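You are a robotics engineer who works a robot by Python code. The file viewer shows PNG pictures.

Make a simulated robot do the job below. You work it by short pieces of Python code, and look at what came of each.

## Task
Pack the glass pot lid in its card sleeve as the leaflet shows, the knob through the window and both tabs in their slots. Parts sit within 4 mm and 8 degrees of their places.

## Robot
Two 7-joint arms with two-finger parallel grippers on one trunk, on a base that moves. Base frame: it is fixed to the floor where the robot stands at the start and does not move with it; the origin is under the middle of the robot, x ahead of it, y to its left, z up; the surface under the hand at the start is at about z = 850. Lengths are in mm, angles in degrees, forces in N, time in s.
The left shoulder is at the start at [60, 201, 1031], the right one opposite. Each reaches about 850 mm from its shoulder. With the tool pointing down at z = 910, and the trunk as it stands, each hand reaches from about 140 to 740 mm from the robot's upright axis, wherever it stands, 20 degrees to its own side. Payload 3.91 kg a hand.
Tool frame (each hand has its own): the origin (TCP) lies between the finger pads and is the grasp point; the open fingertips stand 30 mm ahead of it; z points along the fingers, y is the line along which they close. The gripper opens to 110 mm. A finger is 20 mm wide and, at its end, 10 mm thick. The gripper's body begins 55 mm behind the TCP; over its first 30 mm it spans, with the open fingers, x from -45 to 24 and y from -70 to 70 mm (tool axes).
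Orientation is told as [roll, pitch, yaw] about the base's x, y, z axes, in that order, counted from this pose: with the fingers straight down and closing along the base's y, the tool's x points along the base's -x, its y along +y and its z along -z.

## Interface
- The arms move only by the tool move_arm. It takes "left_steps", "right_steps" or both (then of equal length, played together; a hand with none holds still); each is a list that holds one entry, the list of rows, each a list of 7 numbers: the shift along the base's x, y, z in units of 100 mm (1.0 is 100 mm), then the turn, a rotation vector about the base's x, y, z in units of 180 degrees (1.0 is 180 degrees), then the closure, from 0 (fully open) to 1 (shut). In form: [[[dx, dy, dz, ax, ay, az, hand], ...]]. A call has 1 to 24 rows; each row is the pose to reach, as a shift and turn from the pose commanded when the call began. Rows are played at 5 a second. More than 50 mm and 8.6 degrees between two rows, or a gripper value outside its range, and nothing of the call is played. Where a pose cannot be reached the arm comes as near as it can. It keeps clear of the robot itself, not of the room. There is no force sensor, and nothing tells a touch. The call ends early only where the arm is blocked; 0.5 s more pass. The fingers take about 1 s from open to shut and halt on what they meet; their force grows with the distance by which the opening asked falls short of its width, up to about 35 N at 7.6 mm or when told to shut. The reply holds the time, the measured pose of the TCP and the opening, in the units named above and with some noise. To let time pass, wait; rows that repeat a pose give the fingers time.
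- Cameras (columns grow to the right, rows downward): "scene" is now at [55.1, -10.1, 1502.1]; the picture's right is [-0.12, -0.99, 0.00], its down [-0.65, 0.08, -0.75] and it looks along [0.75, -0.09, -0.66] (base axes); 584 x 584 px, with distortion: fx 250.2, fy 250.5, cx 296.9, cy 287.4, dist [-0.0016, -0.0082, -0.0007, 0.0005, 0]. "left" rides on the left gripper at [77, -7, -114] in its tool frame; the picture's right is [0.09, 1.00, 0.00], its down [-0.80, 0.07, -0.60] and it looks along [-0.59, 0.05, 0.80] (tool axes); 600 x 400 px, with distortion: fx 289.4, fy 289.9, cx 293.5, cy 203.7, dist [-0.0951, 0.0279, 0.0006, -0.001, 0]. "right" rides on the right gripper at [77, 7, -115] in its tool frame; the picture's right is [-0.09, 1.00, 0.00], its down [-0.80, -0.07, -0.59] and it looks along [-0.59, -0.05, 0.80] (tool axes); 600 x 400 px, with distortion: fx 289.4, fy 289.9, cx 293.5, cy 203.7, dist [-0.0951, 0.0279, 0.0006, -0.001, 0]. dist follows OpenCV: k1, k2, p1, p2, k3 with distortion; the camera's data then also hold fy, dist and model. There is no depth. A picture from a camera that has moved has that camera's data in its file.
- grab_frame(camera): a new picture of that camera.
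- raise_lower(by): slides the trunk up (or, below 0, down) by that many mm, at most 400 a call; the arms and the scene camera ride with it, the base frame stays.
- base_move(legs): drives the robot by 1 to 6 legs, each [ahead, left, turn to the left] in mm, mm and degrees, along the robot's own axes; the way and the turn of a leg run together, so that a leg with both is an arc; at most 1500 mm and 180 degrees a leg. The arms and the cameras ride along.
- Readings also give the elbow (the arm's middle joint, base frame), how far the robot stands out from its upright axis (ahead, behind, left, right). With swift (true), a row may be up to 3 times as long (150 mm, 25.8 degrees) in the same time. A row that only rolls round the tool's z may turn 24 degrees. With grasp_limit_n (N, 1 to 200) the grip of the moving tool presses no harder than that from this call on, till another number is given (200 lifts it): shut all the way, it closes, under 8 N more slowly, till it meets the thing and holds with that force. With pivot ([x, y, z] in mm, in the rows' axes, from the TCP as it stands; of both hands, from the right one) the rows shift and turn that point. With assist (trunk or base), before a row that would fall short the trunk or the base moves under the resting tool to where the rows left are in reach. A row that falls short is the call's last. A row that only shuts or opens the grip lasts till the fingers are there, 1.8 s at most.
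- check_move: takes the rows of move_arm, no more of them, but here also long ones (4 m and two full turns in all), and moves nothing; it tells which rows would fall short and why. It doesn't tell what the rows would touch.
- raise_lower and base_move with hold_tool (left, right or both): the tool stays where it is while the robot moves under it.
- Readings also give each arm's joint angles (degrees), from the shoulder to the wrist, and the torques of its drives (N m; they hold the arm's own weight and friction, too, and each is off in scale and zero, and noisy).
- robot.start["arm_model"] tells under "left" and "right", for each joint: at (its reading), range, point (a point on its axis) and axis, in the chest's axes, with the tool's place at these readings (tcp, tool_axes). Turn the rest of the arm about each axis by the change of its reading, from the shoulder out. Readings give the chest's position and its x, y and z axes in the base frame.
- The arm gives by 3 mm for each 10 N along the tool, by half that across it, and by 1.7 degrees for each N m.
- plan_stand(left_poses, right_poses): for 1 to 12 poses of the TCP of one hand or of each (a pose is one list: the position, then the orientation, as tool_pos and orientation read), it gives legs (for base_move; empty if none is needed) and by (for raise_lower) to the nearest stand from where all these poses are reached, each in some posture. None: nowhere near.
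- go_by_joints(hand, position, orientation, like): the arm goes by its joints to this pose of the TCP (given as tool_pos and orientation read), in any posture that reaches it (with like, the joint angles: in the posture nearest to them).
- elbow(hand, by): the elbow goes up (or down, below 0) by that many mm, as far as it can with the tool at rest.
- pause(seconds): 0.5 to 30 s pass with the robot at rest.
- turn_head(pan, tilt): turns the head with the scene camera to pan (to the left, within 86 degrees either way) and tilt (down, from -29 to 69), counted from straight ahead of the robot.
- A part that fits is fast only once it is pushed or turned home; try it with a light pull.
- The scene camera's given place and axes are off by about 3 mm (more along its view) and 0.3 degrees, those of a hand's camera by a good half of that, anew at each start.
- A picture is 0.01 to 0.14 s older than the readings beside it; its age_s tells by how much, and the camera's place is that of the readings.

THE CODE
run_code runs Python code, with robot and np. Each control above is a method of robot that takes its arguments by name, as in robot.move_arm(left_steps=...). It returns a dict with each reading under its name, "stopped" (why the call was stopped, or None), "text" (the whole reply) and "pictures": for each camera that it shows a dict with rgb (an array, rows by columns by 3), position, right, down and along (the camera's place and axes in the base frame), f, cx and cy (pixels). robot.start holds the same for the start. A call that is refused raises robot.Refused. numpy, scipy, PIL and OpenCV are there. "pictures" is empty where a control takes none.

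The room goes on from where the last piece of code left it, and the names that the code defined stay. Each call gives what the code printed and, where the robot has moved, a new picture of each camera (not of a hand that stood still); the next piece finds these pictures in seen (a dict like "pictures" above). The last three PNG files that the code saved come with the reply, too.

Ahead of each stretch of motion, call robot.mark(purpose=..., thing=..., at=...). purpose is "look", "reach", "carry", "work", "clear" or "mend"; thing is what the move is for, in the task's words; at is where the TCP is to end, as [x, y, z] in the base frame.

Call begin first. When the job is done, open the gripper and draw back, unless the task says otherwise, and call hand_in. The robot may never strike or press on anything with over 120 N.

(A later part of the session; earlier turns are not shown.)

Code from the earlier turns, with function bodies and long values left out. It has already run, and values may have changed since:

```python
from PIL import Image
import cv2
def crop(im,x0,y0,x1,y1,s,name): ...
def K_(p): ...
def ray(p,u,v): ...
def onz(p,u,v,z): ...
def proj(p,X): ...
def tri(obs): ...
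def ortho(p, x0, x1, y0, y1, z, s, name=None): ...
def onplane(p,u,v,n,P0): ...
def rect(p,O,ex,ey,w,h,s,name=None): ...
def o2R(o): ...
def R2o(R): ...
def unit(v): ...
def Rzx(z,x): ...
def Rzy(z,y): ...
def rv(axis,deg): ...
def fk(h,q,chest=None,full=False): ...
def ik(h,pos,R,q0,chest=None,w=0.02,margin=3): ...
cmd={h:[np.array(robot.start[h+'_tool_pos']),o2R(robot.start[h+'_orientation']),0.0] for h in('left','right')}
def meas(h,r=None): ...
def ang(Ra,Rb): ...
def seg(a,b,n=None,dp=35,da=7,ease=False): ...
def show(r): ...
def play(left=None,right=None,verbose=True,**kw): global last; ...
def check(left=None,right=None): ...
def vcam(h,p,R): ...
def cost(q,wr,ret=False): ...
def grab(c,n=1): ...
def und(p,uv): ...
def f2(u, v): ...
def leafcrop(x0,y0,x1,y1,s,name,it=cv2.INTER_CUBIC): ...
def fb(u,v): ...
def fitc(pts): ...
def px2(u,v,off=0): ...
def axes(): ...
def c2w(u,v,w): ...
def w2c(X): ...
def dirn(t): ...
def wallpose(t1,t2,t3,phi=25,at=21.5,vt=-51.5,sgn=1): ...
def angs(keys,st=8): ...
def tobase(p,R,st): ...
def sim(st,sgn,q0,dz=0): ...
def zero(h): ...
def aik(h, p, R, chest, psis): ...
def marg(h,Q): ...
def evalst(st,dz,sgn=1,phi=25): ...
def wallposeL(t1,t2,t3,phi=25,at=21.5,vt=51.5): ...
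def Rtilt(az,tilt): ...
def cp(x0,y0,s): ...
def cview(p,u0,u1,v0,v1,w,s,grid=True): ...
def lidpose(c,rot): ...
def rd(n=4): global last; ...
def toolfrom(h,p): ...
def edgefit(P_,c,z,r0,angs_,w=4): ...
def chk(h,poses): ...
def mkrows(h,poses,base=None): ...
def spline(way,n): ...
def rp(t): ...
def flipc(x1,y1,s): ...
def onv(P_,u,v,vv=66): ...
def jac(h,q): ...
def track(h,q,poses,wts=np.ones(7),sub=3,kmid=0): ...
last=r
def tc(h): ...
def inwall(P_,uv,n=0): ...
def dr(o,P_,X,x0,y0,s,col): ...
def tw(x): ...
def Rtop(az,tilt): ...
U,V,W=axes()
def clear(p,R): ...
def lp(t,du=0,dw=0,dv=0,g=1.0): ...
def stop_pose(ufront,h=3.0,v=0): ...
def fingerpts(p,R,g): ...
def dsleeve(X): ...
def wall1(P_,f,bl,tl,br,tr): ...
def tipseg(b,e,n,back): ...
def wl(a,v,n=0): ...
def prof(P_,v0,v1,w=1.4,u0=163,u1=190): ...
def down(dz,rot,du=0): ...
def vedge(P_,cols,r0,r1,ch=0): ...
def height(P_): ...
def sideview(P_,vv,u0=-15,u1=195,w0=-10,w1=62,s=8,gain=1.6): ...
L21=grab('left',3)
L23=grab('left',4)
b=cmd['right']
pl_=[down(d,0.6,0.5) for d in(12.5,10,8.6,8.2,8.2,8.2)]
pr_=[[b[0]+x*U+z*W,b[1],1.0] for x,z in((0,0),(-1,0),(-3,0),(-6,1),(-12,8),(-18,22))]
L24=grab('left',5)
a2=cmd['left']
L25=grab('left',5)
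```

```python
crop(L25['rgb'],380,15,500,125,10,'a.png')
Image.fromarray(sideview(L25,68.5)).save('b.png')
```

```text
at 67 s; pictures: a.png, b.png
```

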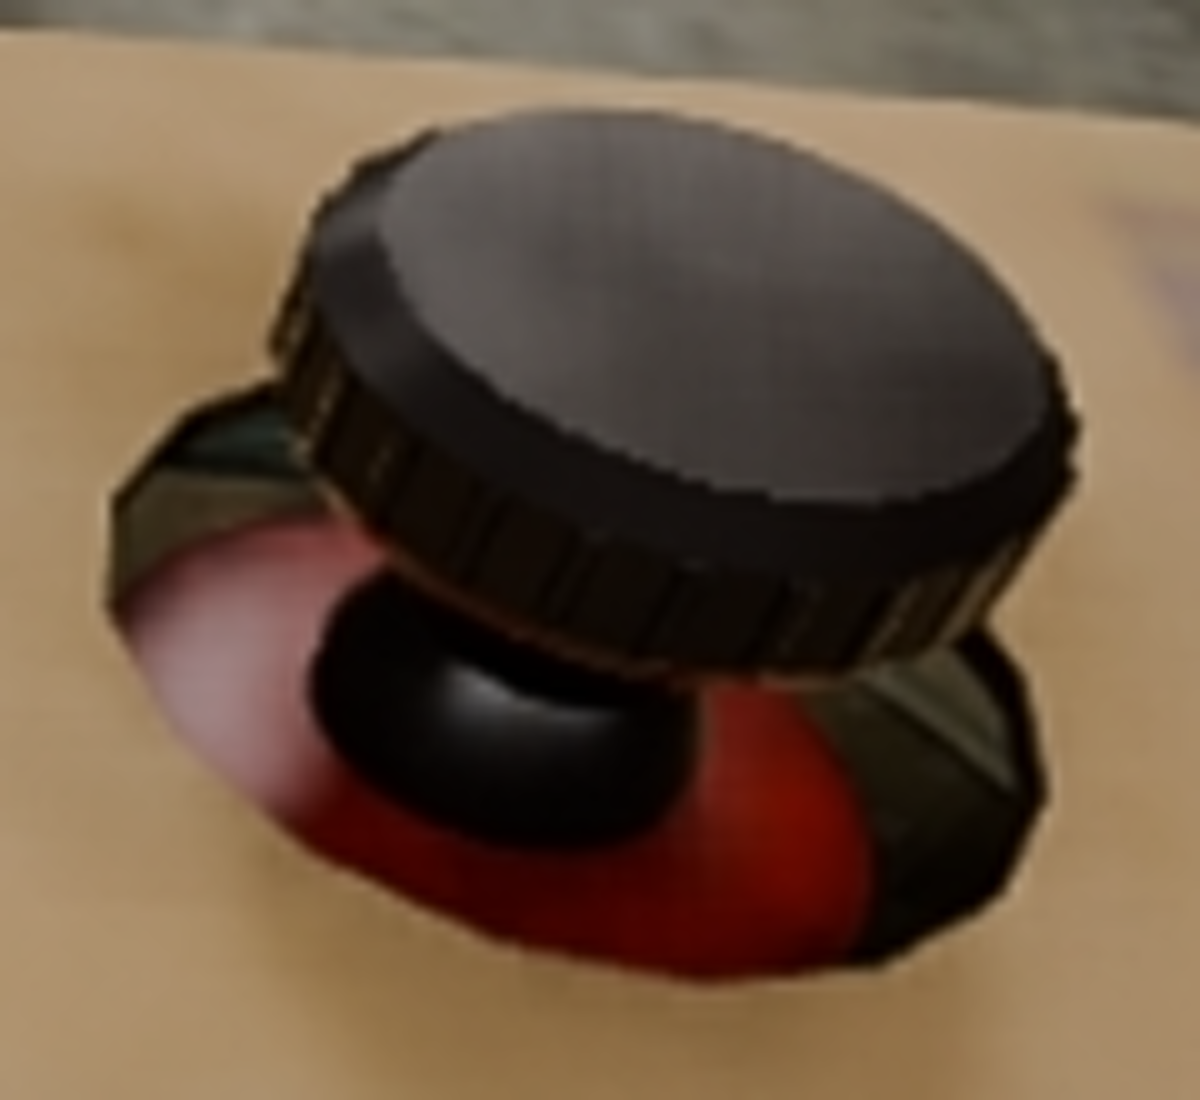

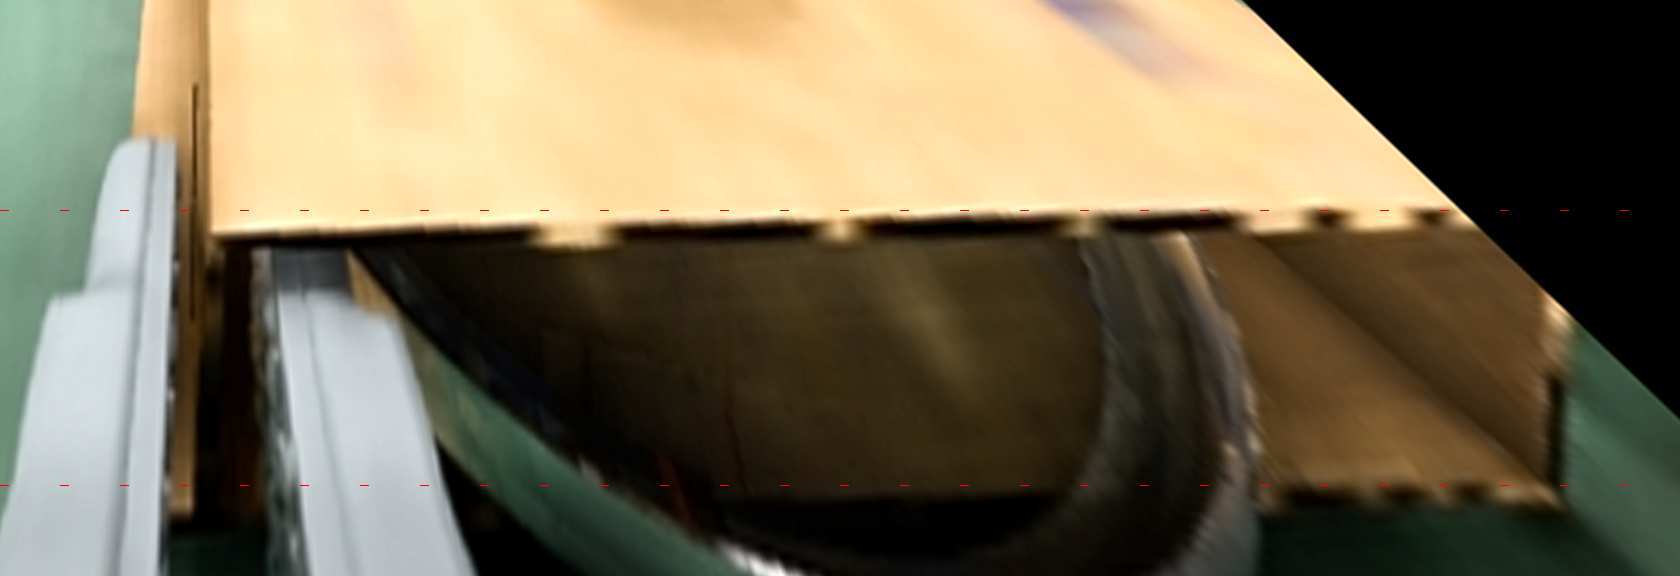

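```python
fk_=cp(380,15,10)
ztop=851.2+35.7
win=[(108,600),(112,495),(185,410),(270,380),(985,622),(1030,690),(1047,800),(1005,895),(880,965),(700,982),(500,940),(310,850),(170,735)]
kt=[(380,215),(440,135),(600,110),(780,150),(950,250),(1048,390),(990,475),(830,502),(650,465),(480,375),(405,290)]
print('window',fitc([w2c(onz(L25,*fk_(*q),ztop)) for q in win])[:2])
for dz in (18,20,22): print('knob',dz,fitc([w2c(onz(L25,*fk_(*q),ztop+dz)) for q in kt])[:2])
a2=cmd['left'];b=cmd['right']
Rv=rv([0,0,1],-14)@a2[1]
pv=c2w(205,165,55)
wayL=[[a2[0]+s*V+1.2*U*min(1,s/6),a2[1],0.9] for s in(4,11,20,30)]
wayL+=spline([wayL[-1],[pv,Rv,0.45]],7)
pt=c2w(62,-25,165)
wayR=spline([b,[b[0]+70*W,b[1],.8],[pt,b[1],0.0]],11)
print(track('left',last['left_joint angles'],wayL)[-1],track('right',last['right_joint angles'],wayR)[-1])
print([round(clear(x[0],x[1]),1) for x in wayL],[round(dsleeve(fingerpts(*x))) for x in wayR])
c=vcam('left',pv,Rv);print(w2c(c['position']),proj(c,[c2w(*x) for x in[(185,66,0),(185,-66,0),(171,66,35),(171,-66,35),(0,66,0),(0,66,35)]]).round(0).tolist())
c=vcam('right',pt,b[1]);print(w2c(c['position']),proj(c,[c2w(*x) for x in[(171,66,35),(171,-66,35),(0,66,35),(0,-66,35),(86,0,55)]]).round(0).tolist())
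print(check(left=wayL,right=wayR))
```

```text
window (array([84.6,  3.9]), np.float64(28.482563050801225))
knob 18 (array([83.1, -3.2]), np.float64(18.454596204818277))
knob 20 (array([85. ,  0.3]), np.float64(18.042202993535295))
knob 22 (array([86.9,  3.7]), np.float64(17.62980978225375))
[  -2.6   79.3   -3.2   31.6   50.2   75.8   71.5  393.2  207.9 1095.3] [ -27.1   40.   -44.1   72.6   14.2   65.8  137.   254.8 -197.8 1308.1]
[np.float64(4.6), np.float64(4.6), np.float64(4.6), np.float64(4.6), np.float64(7.5), np.float64(11.6), np.float64(16.6), np.float64(21.8), np.float64(26.7), np.float64(30.9), np.float64(33.8)] [7, 21, 39, 55, 67, 75, 79, 76, 70, 62, 56]
[220.3 232.3 173.4] [[289.0, 121.0], [264.0, 31.0], [309.0, 84.0], [276.0, -5.0], [485.0, 97.0], [508.0, 64.0]]
[117.1 -12.5 293.5] [[212.0, -38.0], [382.0, 9.0], [190.0, 172.0], [322.0, 202.0], [273.0, 100.0]]
every row is in reach
at 67 s; pictures: scene
```

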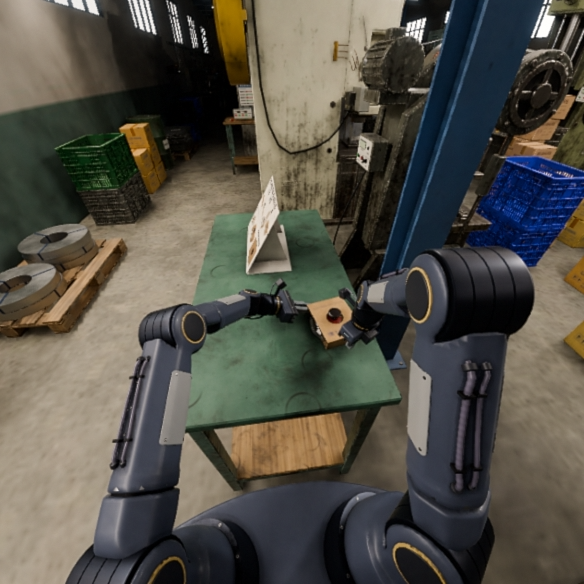

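```python
Rv=rv([0,0,1],-12)@a2[1];pv=c2w(203,182,66)
wayL=[[a2[0]+s*V+1.2*U*min(1,s/6),a2[1],0.9] for s in(4,11,20,31)]
wayL+=spline([wayL[-1],[pv,Rv,0.0]],8)
for i,x in enumerate(wayL[4:]): x[2]=float(min(0.9,0.9*(1-max(0,i-0.5)/6.5)))
pt=c2w(66,-22,190)
wayR=spline([b,[b[0]+75*W,b[1],.8],[pt,b[1],0.0]],12)
T=track('left',last['left_joint angles'],wayL);print(T[-1],[round(dsleeve(fingerpts(*x))) for x in wayL],[round(x[2],2) for x in wayL])
t=check(left=wayL,right=wayR);print(t)
if 'every row' in t:
    robot.mark(purpose='clear',thing='packed card sleeve',at=pv.tolist())
    r=play(left=wayL,right=wayR)
    L26=grab('left',6);R17=grab('right',6)
    c=cv2.resize(np.clip(L26['f32'][0:150,240:520]*1.35,0,255).astype(np.uint8),None,fx=6,fy=6,interpolation=cv2.INTER_CUBIC);Image.fromarray(c).save('a.png')
    Image.fromarray(np.hstack([cview(R17,-15,195,-100,100,w,4,False) for w in(35.7,55)])).save('b.png')
```

```text
[  -1.7   74.3   -3.    39.2   50.8   73.1   69.5  386.7  223.  1120.5] [0, 0, 0, 5, 11, 18, 35, 46, 59, 71, 82, 91] [0.9, 0.9, 0.9, 0.9, 0.9, 0.83, 0.69, 0.55, 0.42, 0.28, 0.14, 0.0]
every row is in reach
clock 71.0; stopped None; left_tool_pos [676.1, -4.8, 915.8]; left_orientation [-7.7, 64.7, 82.6]; left_gripper_width 110.1; left_joint angles [-1.8, 73.8, -2.3, 40.0, 50.2, 72.3, 69.4]; left_joint torques [-10.1, -21.94, 3.35, -7.96, 0.81, 0.27, 0.05]; right_tool_pos [582.2, -232.3, 1043.1]; right_orientation [-0.3, 9.6, -150.1]; right_gripper_width 109.6; right_joint angles [-28.0, 39.3, -45.0, 68.7, 13.8, 70.6, 138.1]; right_joint torques [-5.29, -12.12, 0.06, -6.54, 0.13, -0.18, -0.11]; chest position [3.3, 0.0, 1031.0]; 
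left err [-0.3 -1.  -1.4] 0.16
right err [-0.4 -1.4  1.9] 0.5
at 71 s; pictures: scene, right, left, a.png, b.png
```

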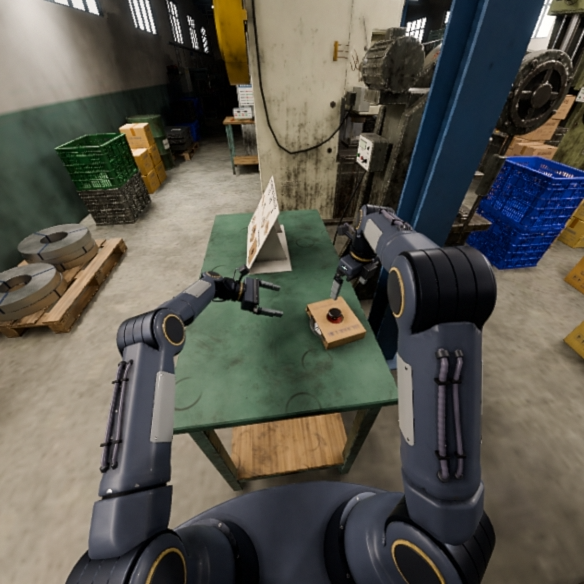

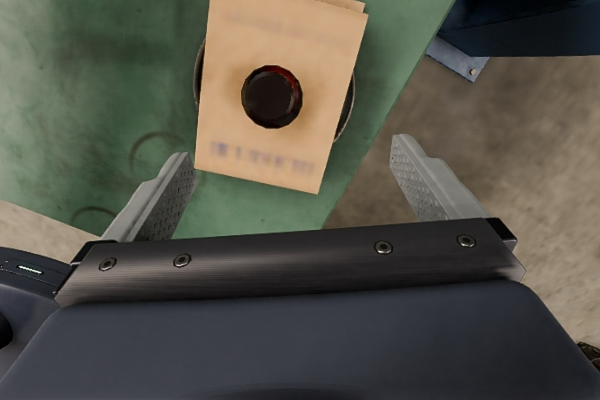

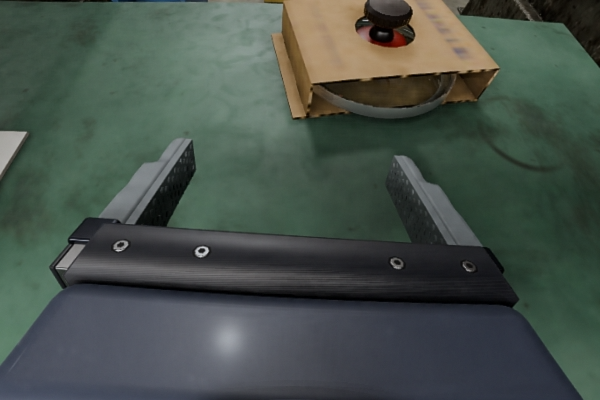

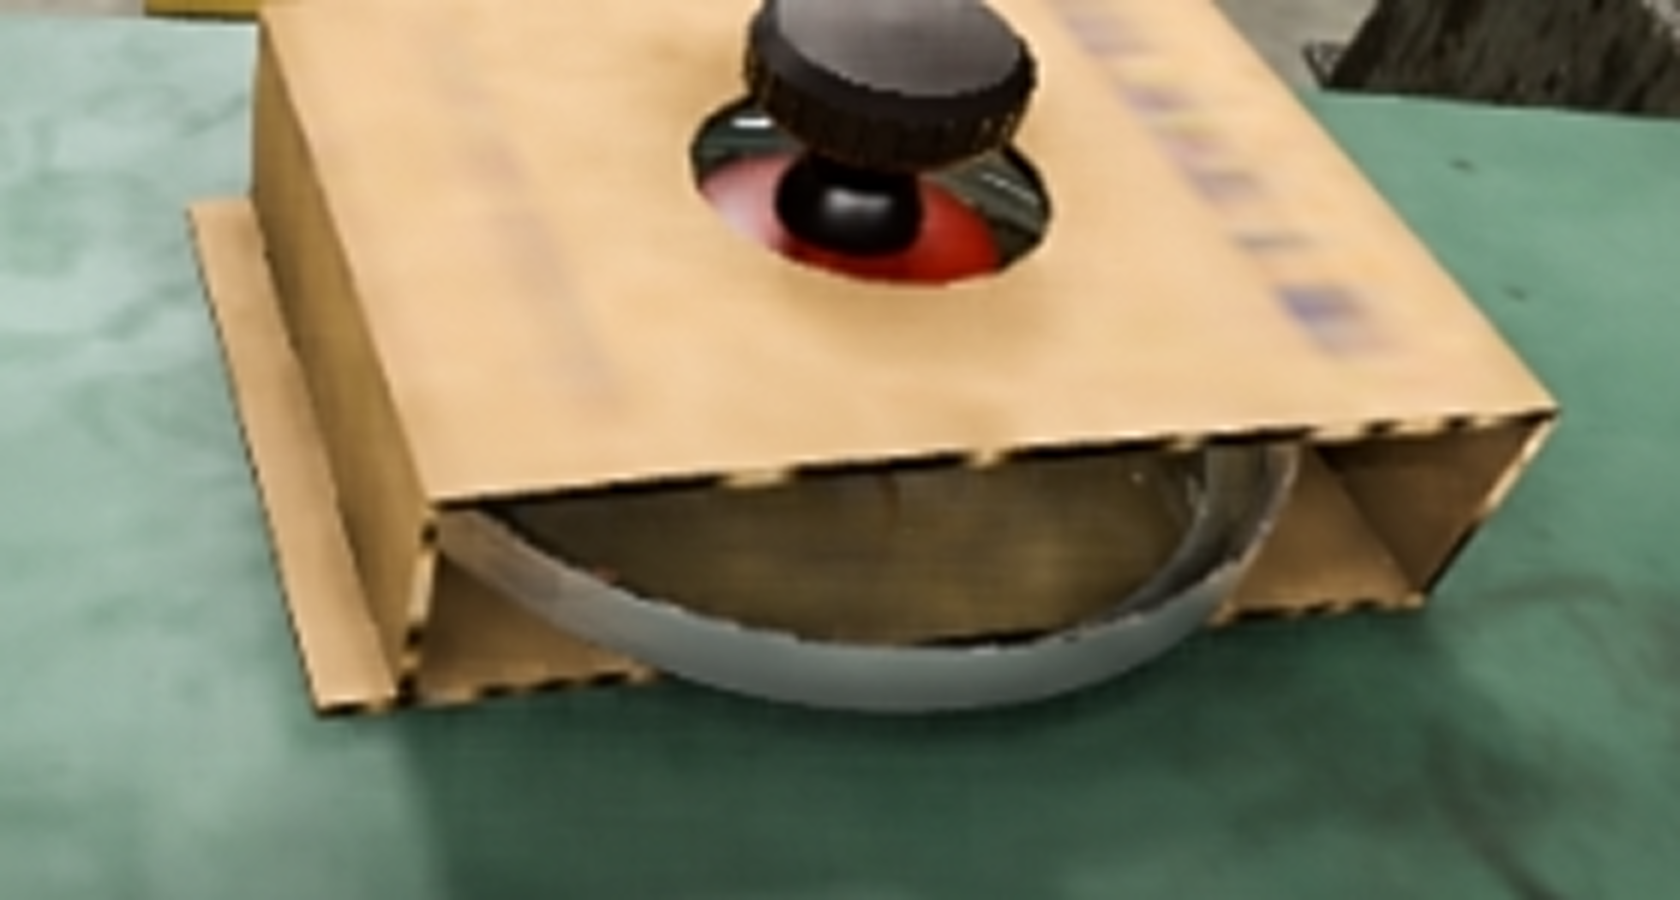

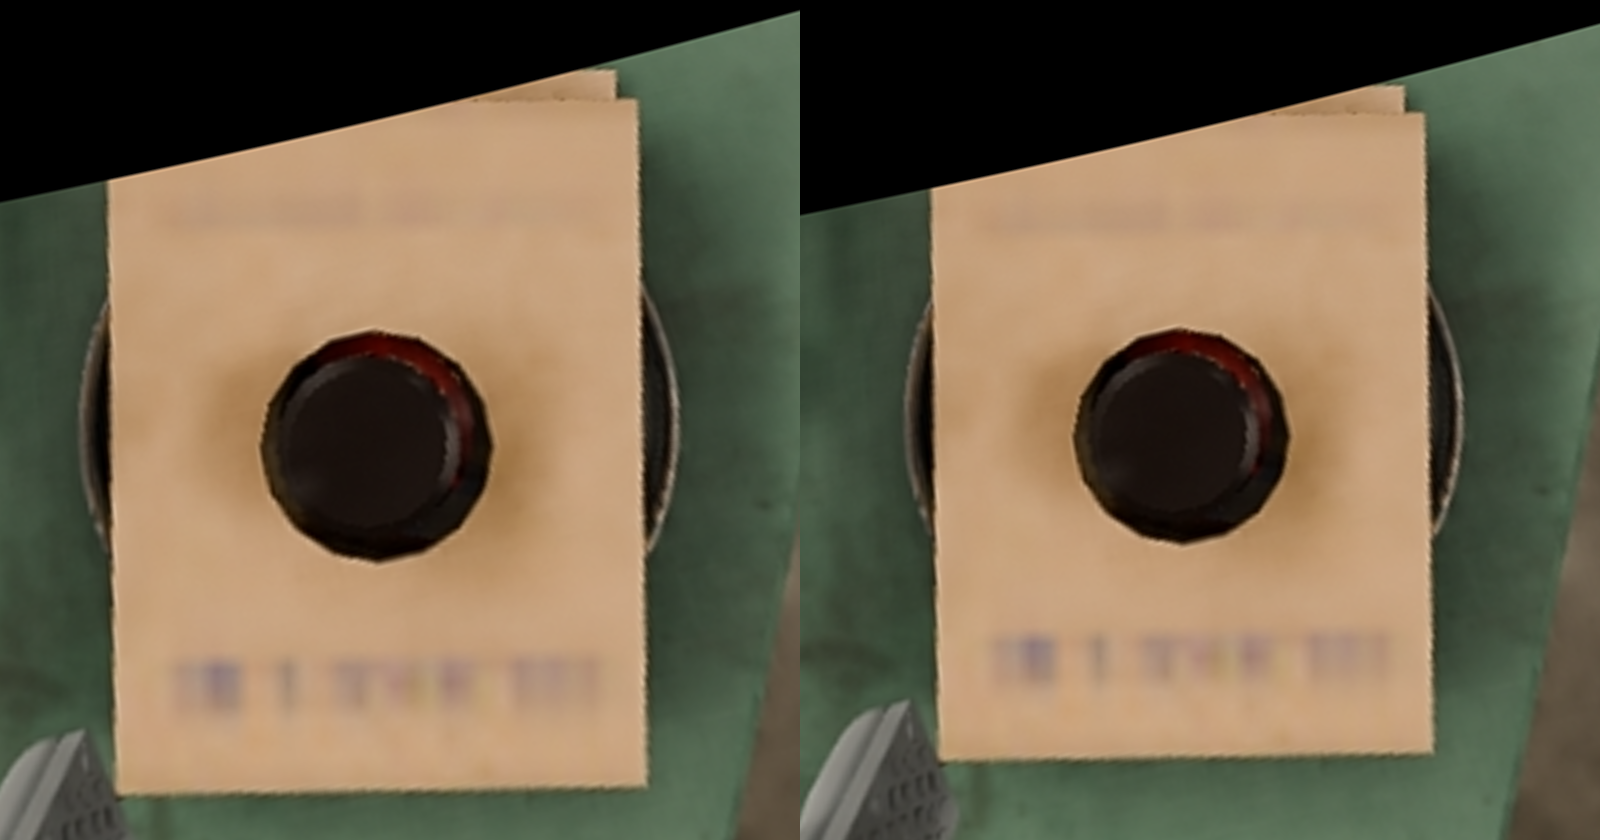

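```python
f26=cp(240,0,6)
vv=w2c(onz(L26,*f26(315,706),852.6))[1];print(vv)
pts=np.array([onv(L26,*f26(*q),vv) for q in[(315,706),(405,697),(436,503),(1550,412),(1421,597)]]);print(pts)
print('tab wall lean',np.degrees(np.arctan2(pts[2,0]-pts[1,0],pts[2,2]-pts[1,2])),'first wall lean',np.degrees(np.arctan2(pts[3,0]-pts[4,0],pts[3,2]-pts[4,2])),'heights',pts[2,2]-pts[1,2],pts[3,2]-pts[4,2])
r=robot.pause(seconds=3)
L27=grab('left',6)
def nrm(x): y=x['f32'][0:150,240:520];return y/y.mean()
print('change',np.abs(nrm(L27)-nrm(L26)).mean(),cv2.phaseCorrelate(L26['f32'][60:90,310:480,0].astype(float),L27['f32'][60:90,310:480,0].astype(float)))
Image.fromarray(np.hstack([cv2.resize(np.clip(x['f32'][25:125,265:335]/x['f32'][25:125,265:335].mean()*140,0,255).astype(np.uint8),None,fx=11,fy=11,interpolation=cv2.INTER_CUBIC) for x in(L26,L27)])).save('a.png')
Image.fromarray(sideview(L27,vv,gain=1.4)).save('b.png')
```

```text
69.7024305843641
[[183.2  69.7   1.4]
 [170.   69.7   1.3]
 [168.1  69.7  35.2]
 [  3.9  69.7  37.6]
 [  3.8  69.7   3.3]]
tab wall lean -3.217143935824423 first wall lean 0.20860982241873832 heights 33.86101384291237 34.34569014775059
change 0.017577846 ((0.12441489896596636, 0.16604720554585484), 0.9884912710051718)
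at 74 s; pictures: scene, a.png, b.png
```

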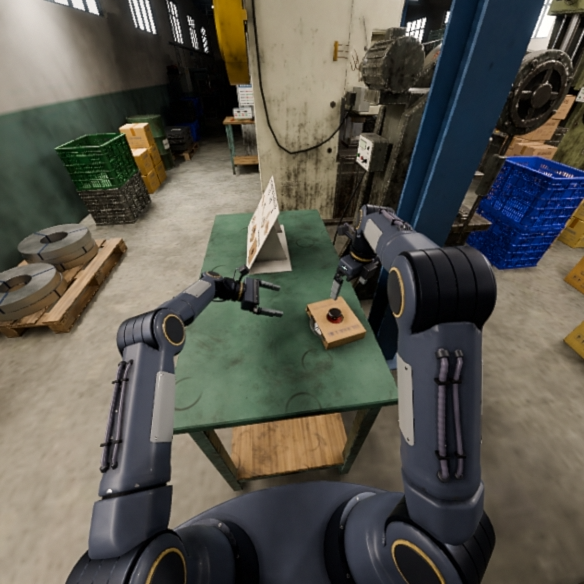

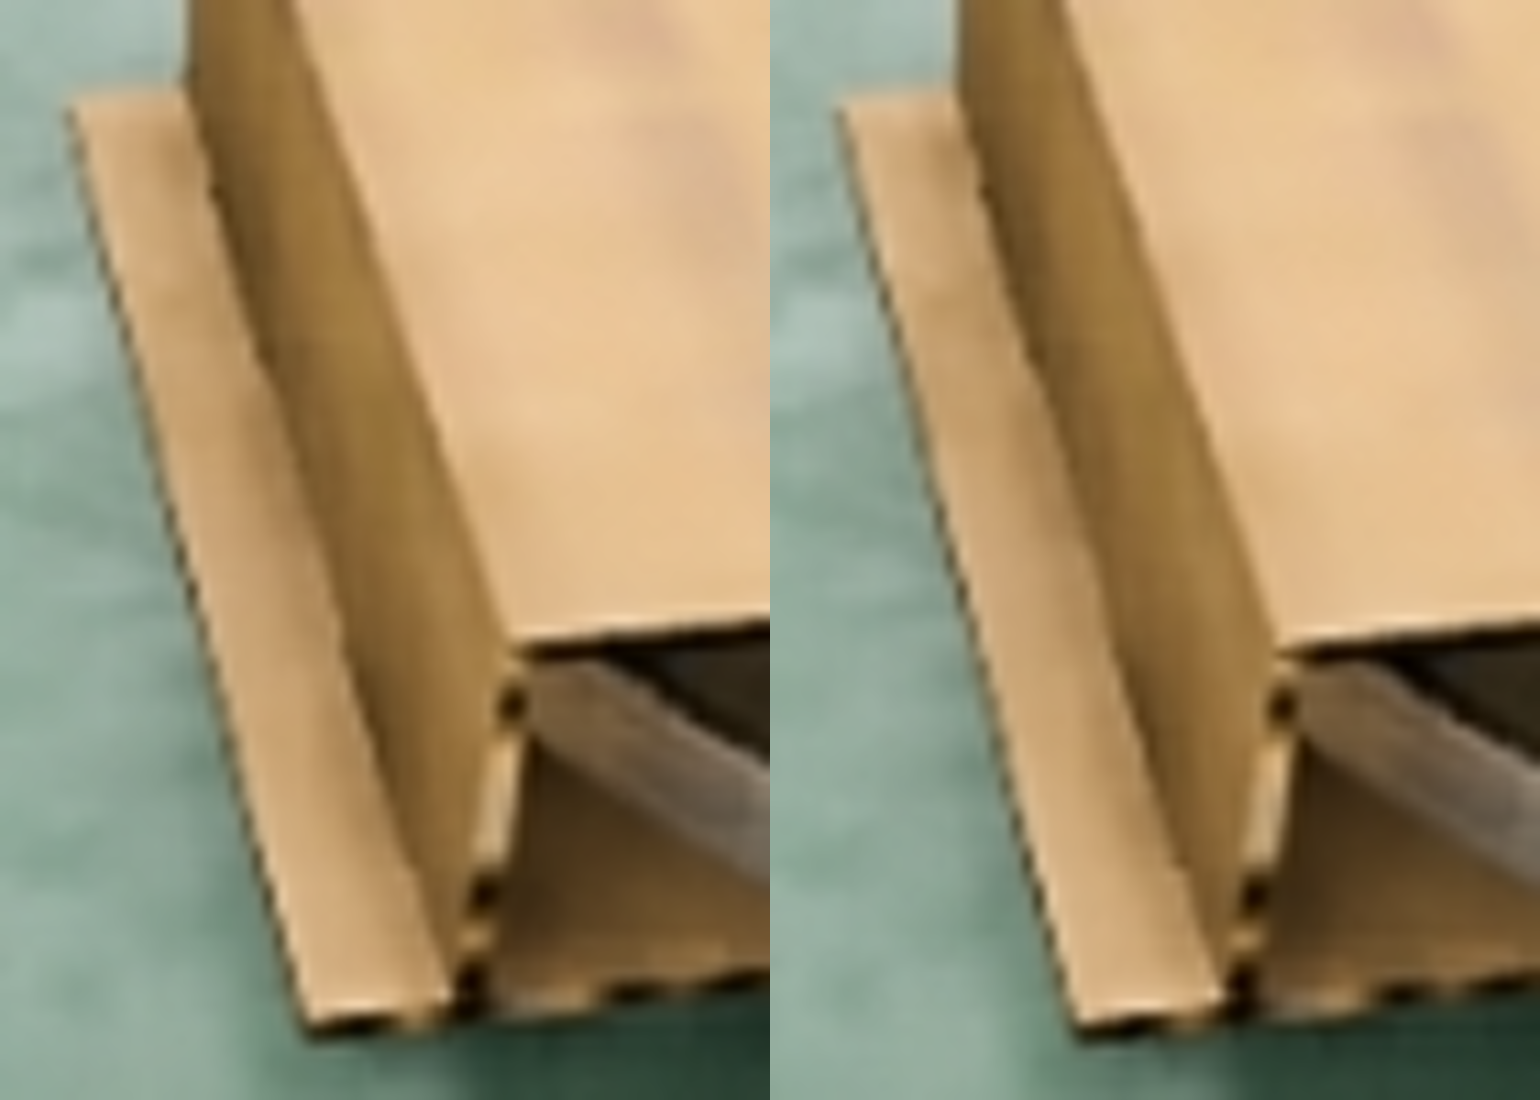

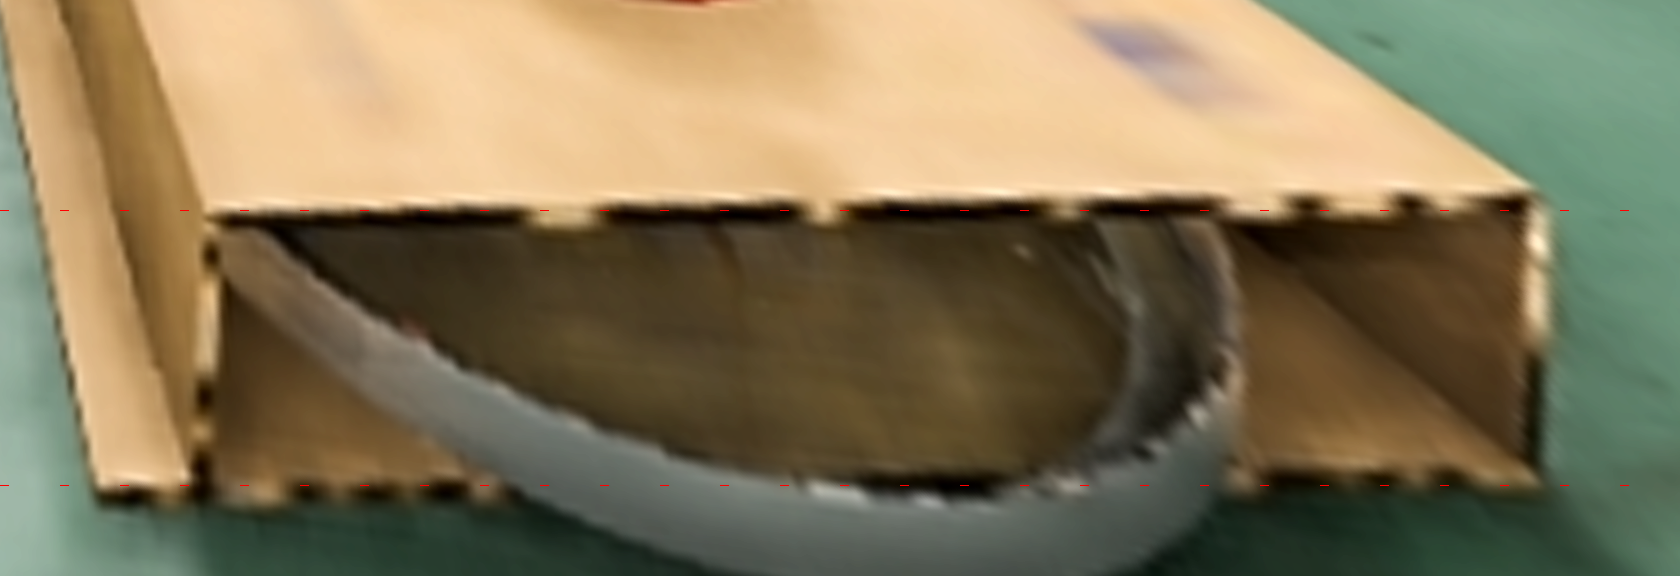

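Request:
hand_in()

```text
Handed in.
```

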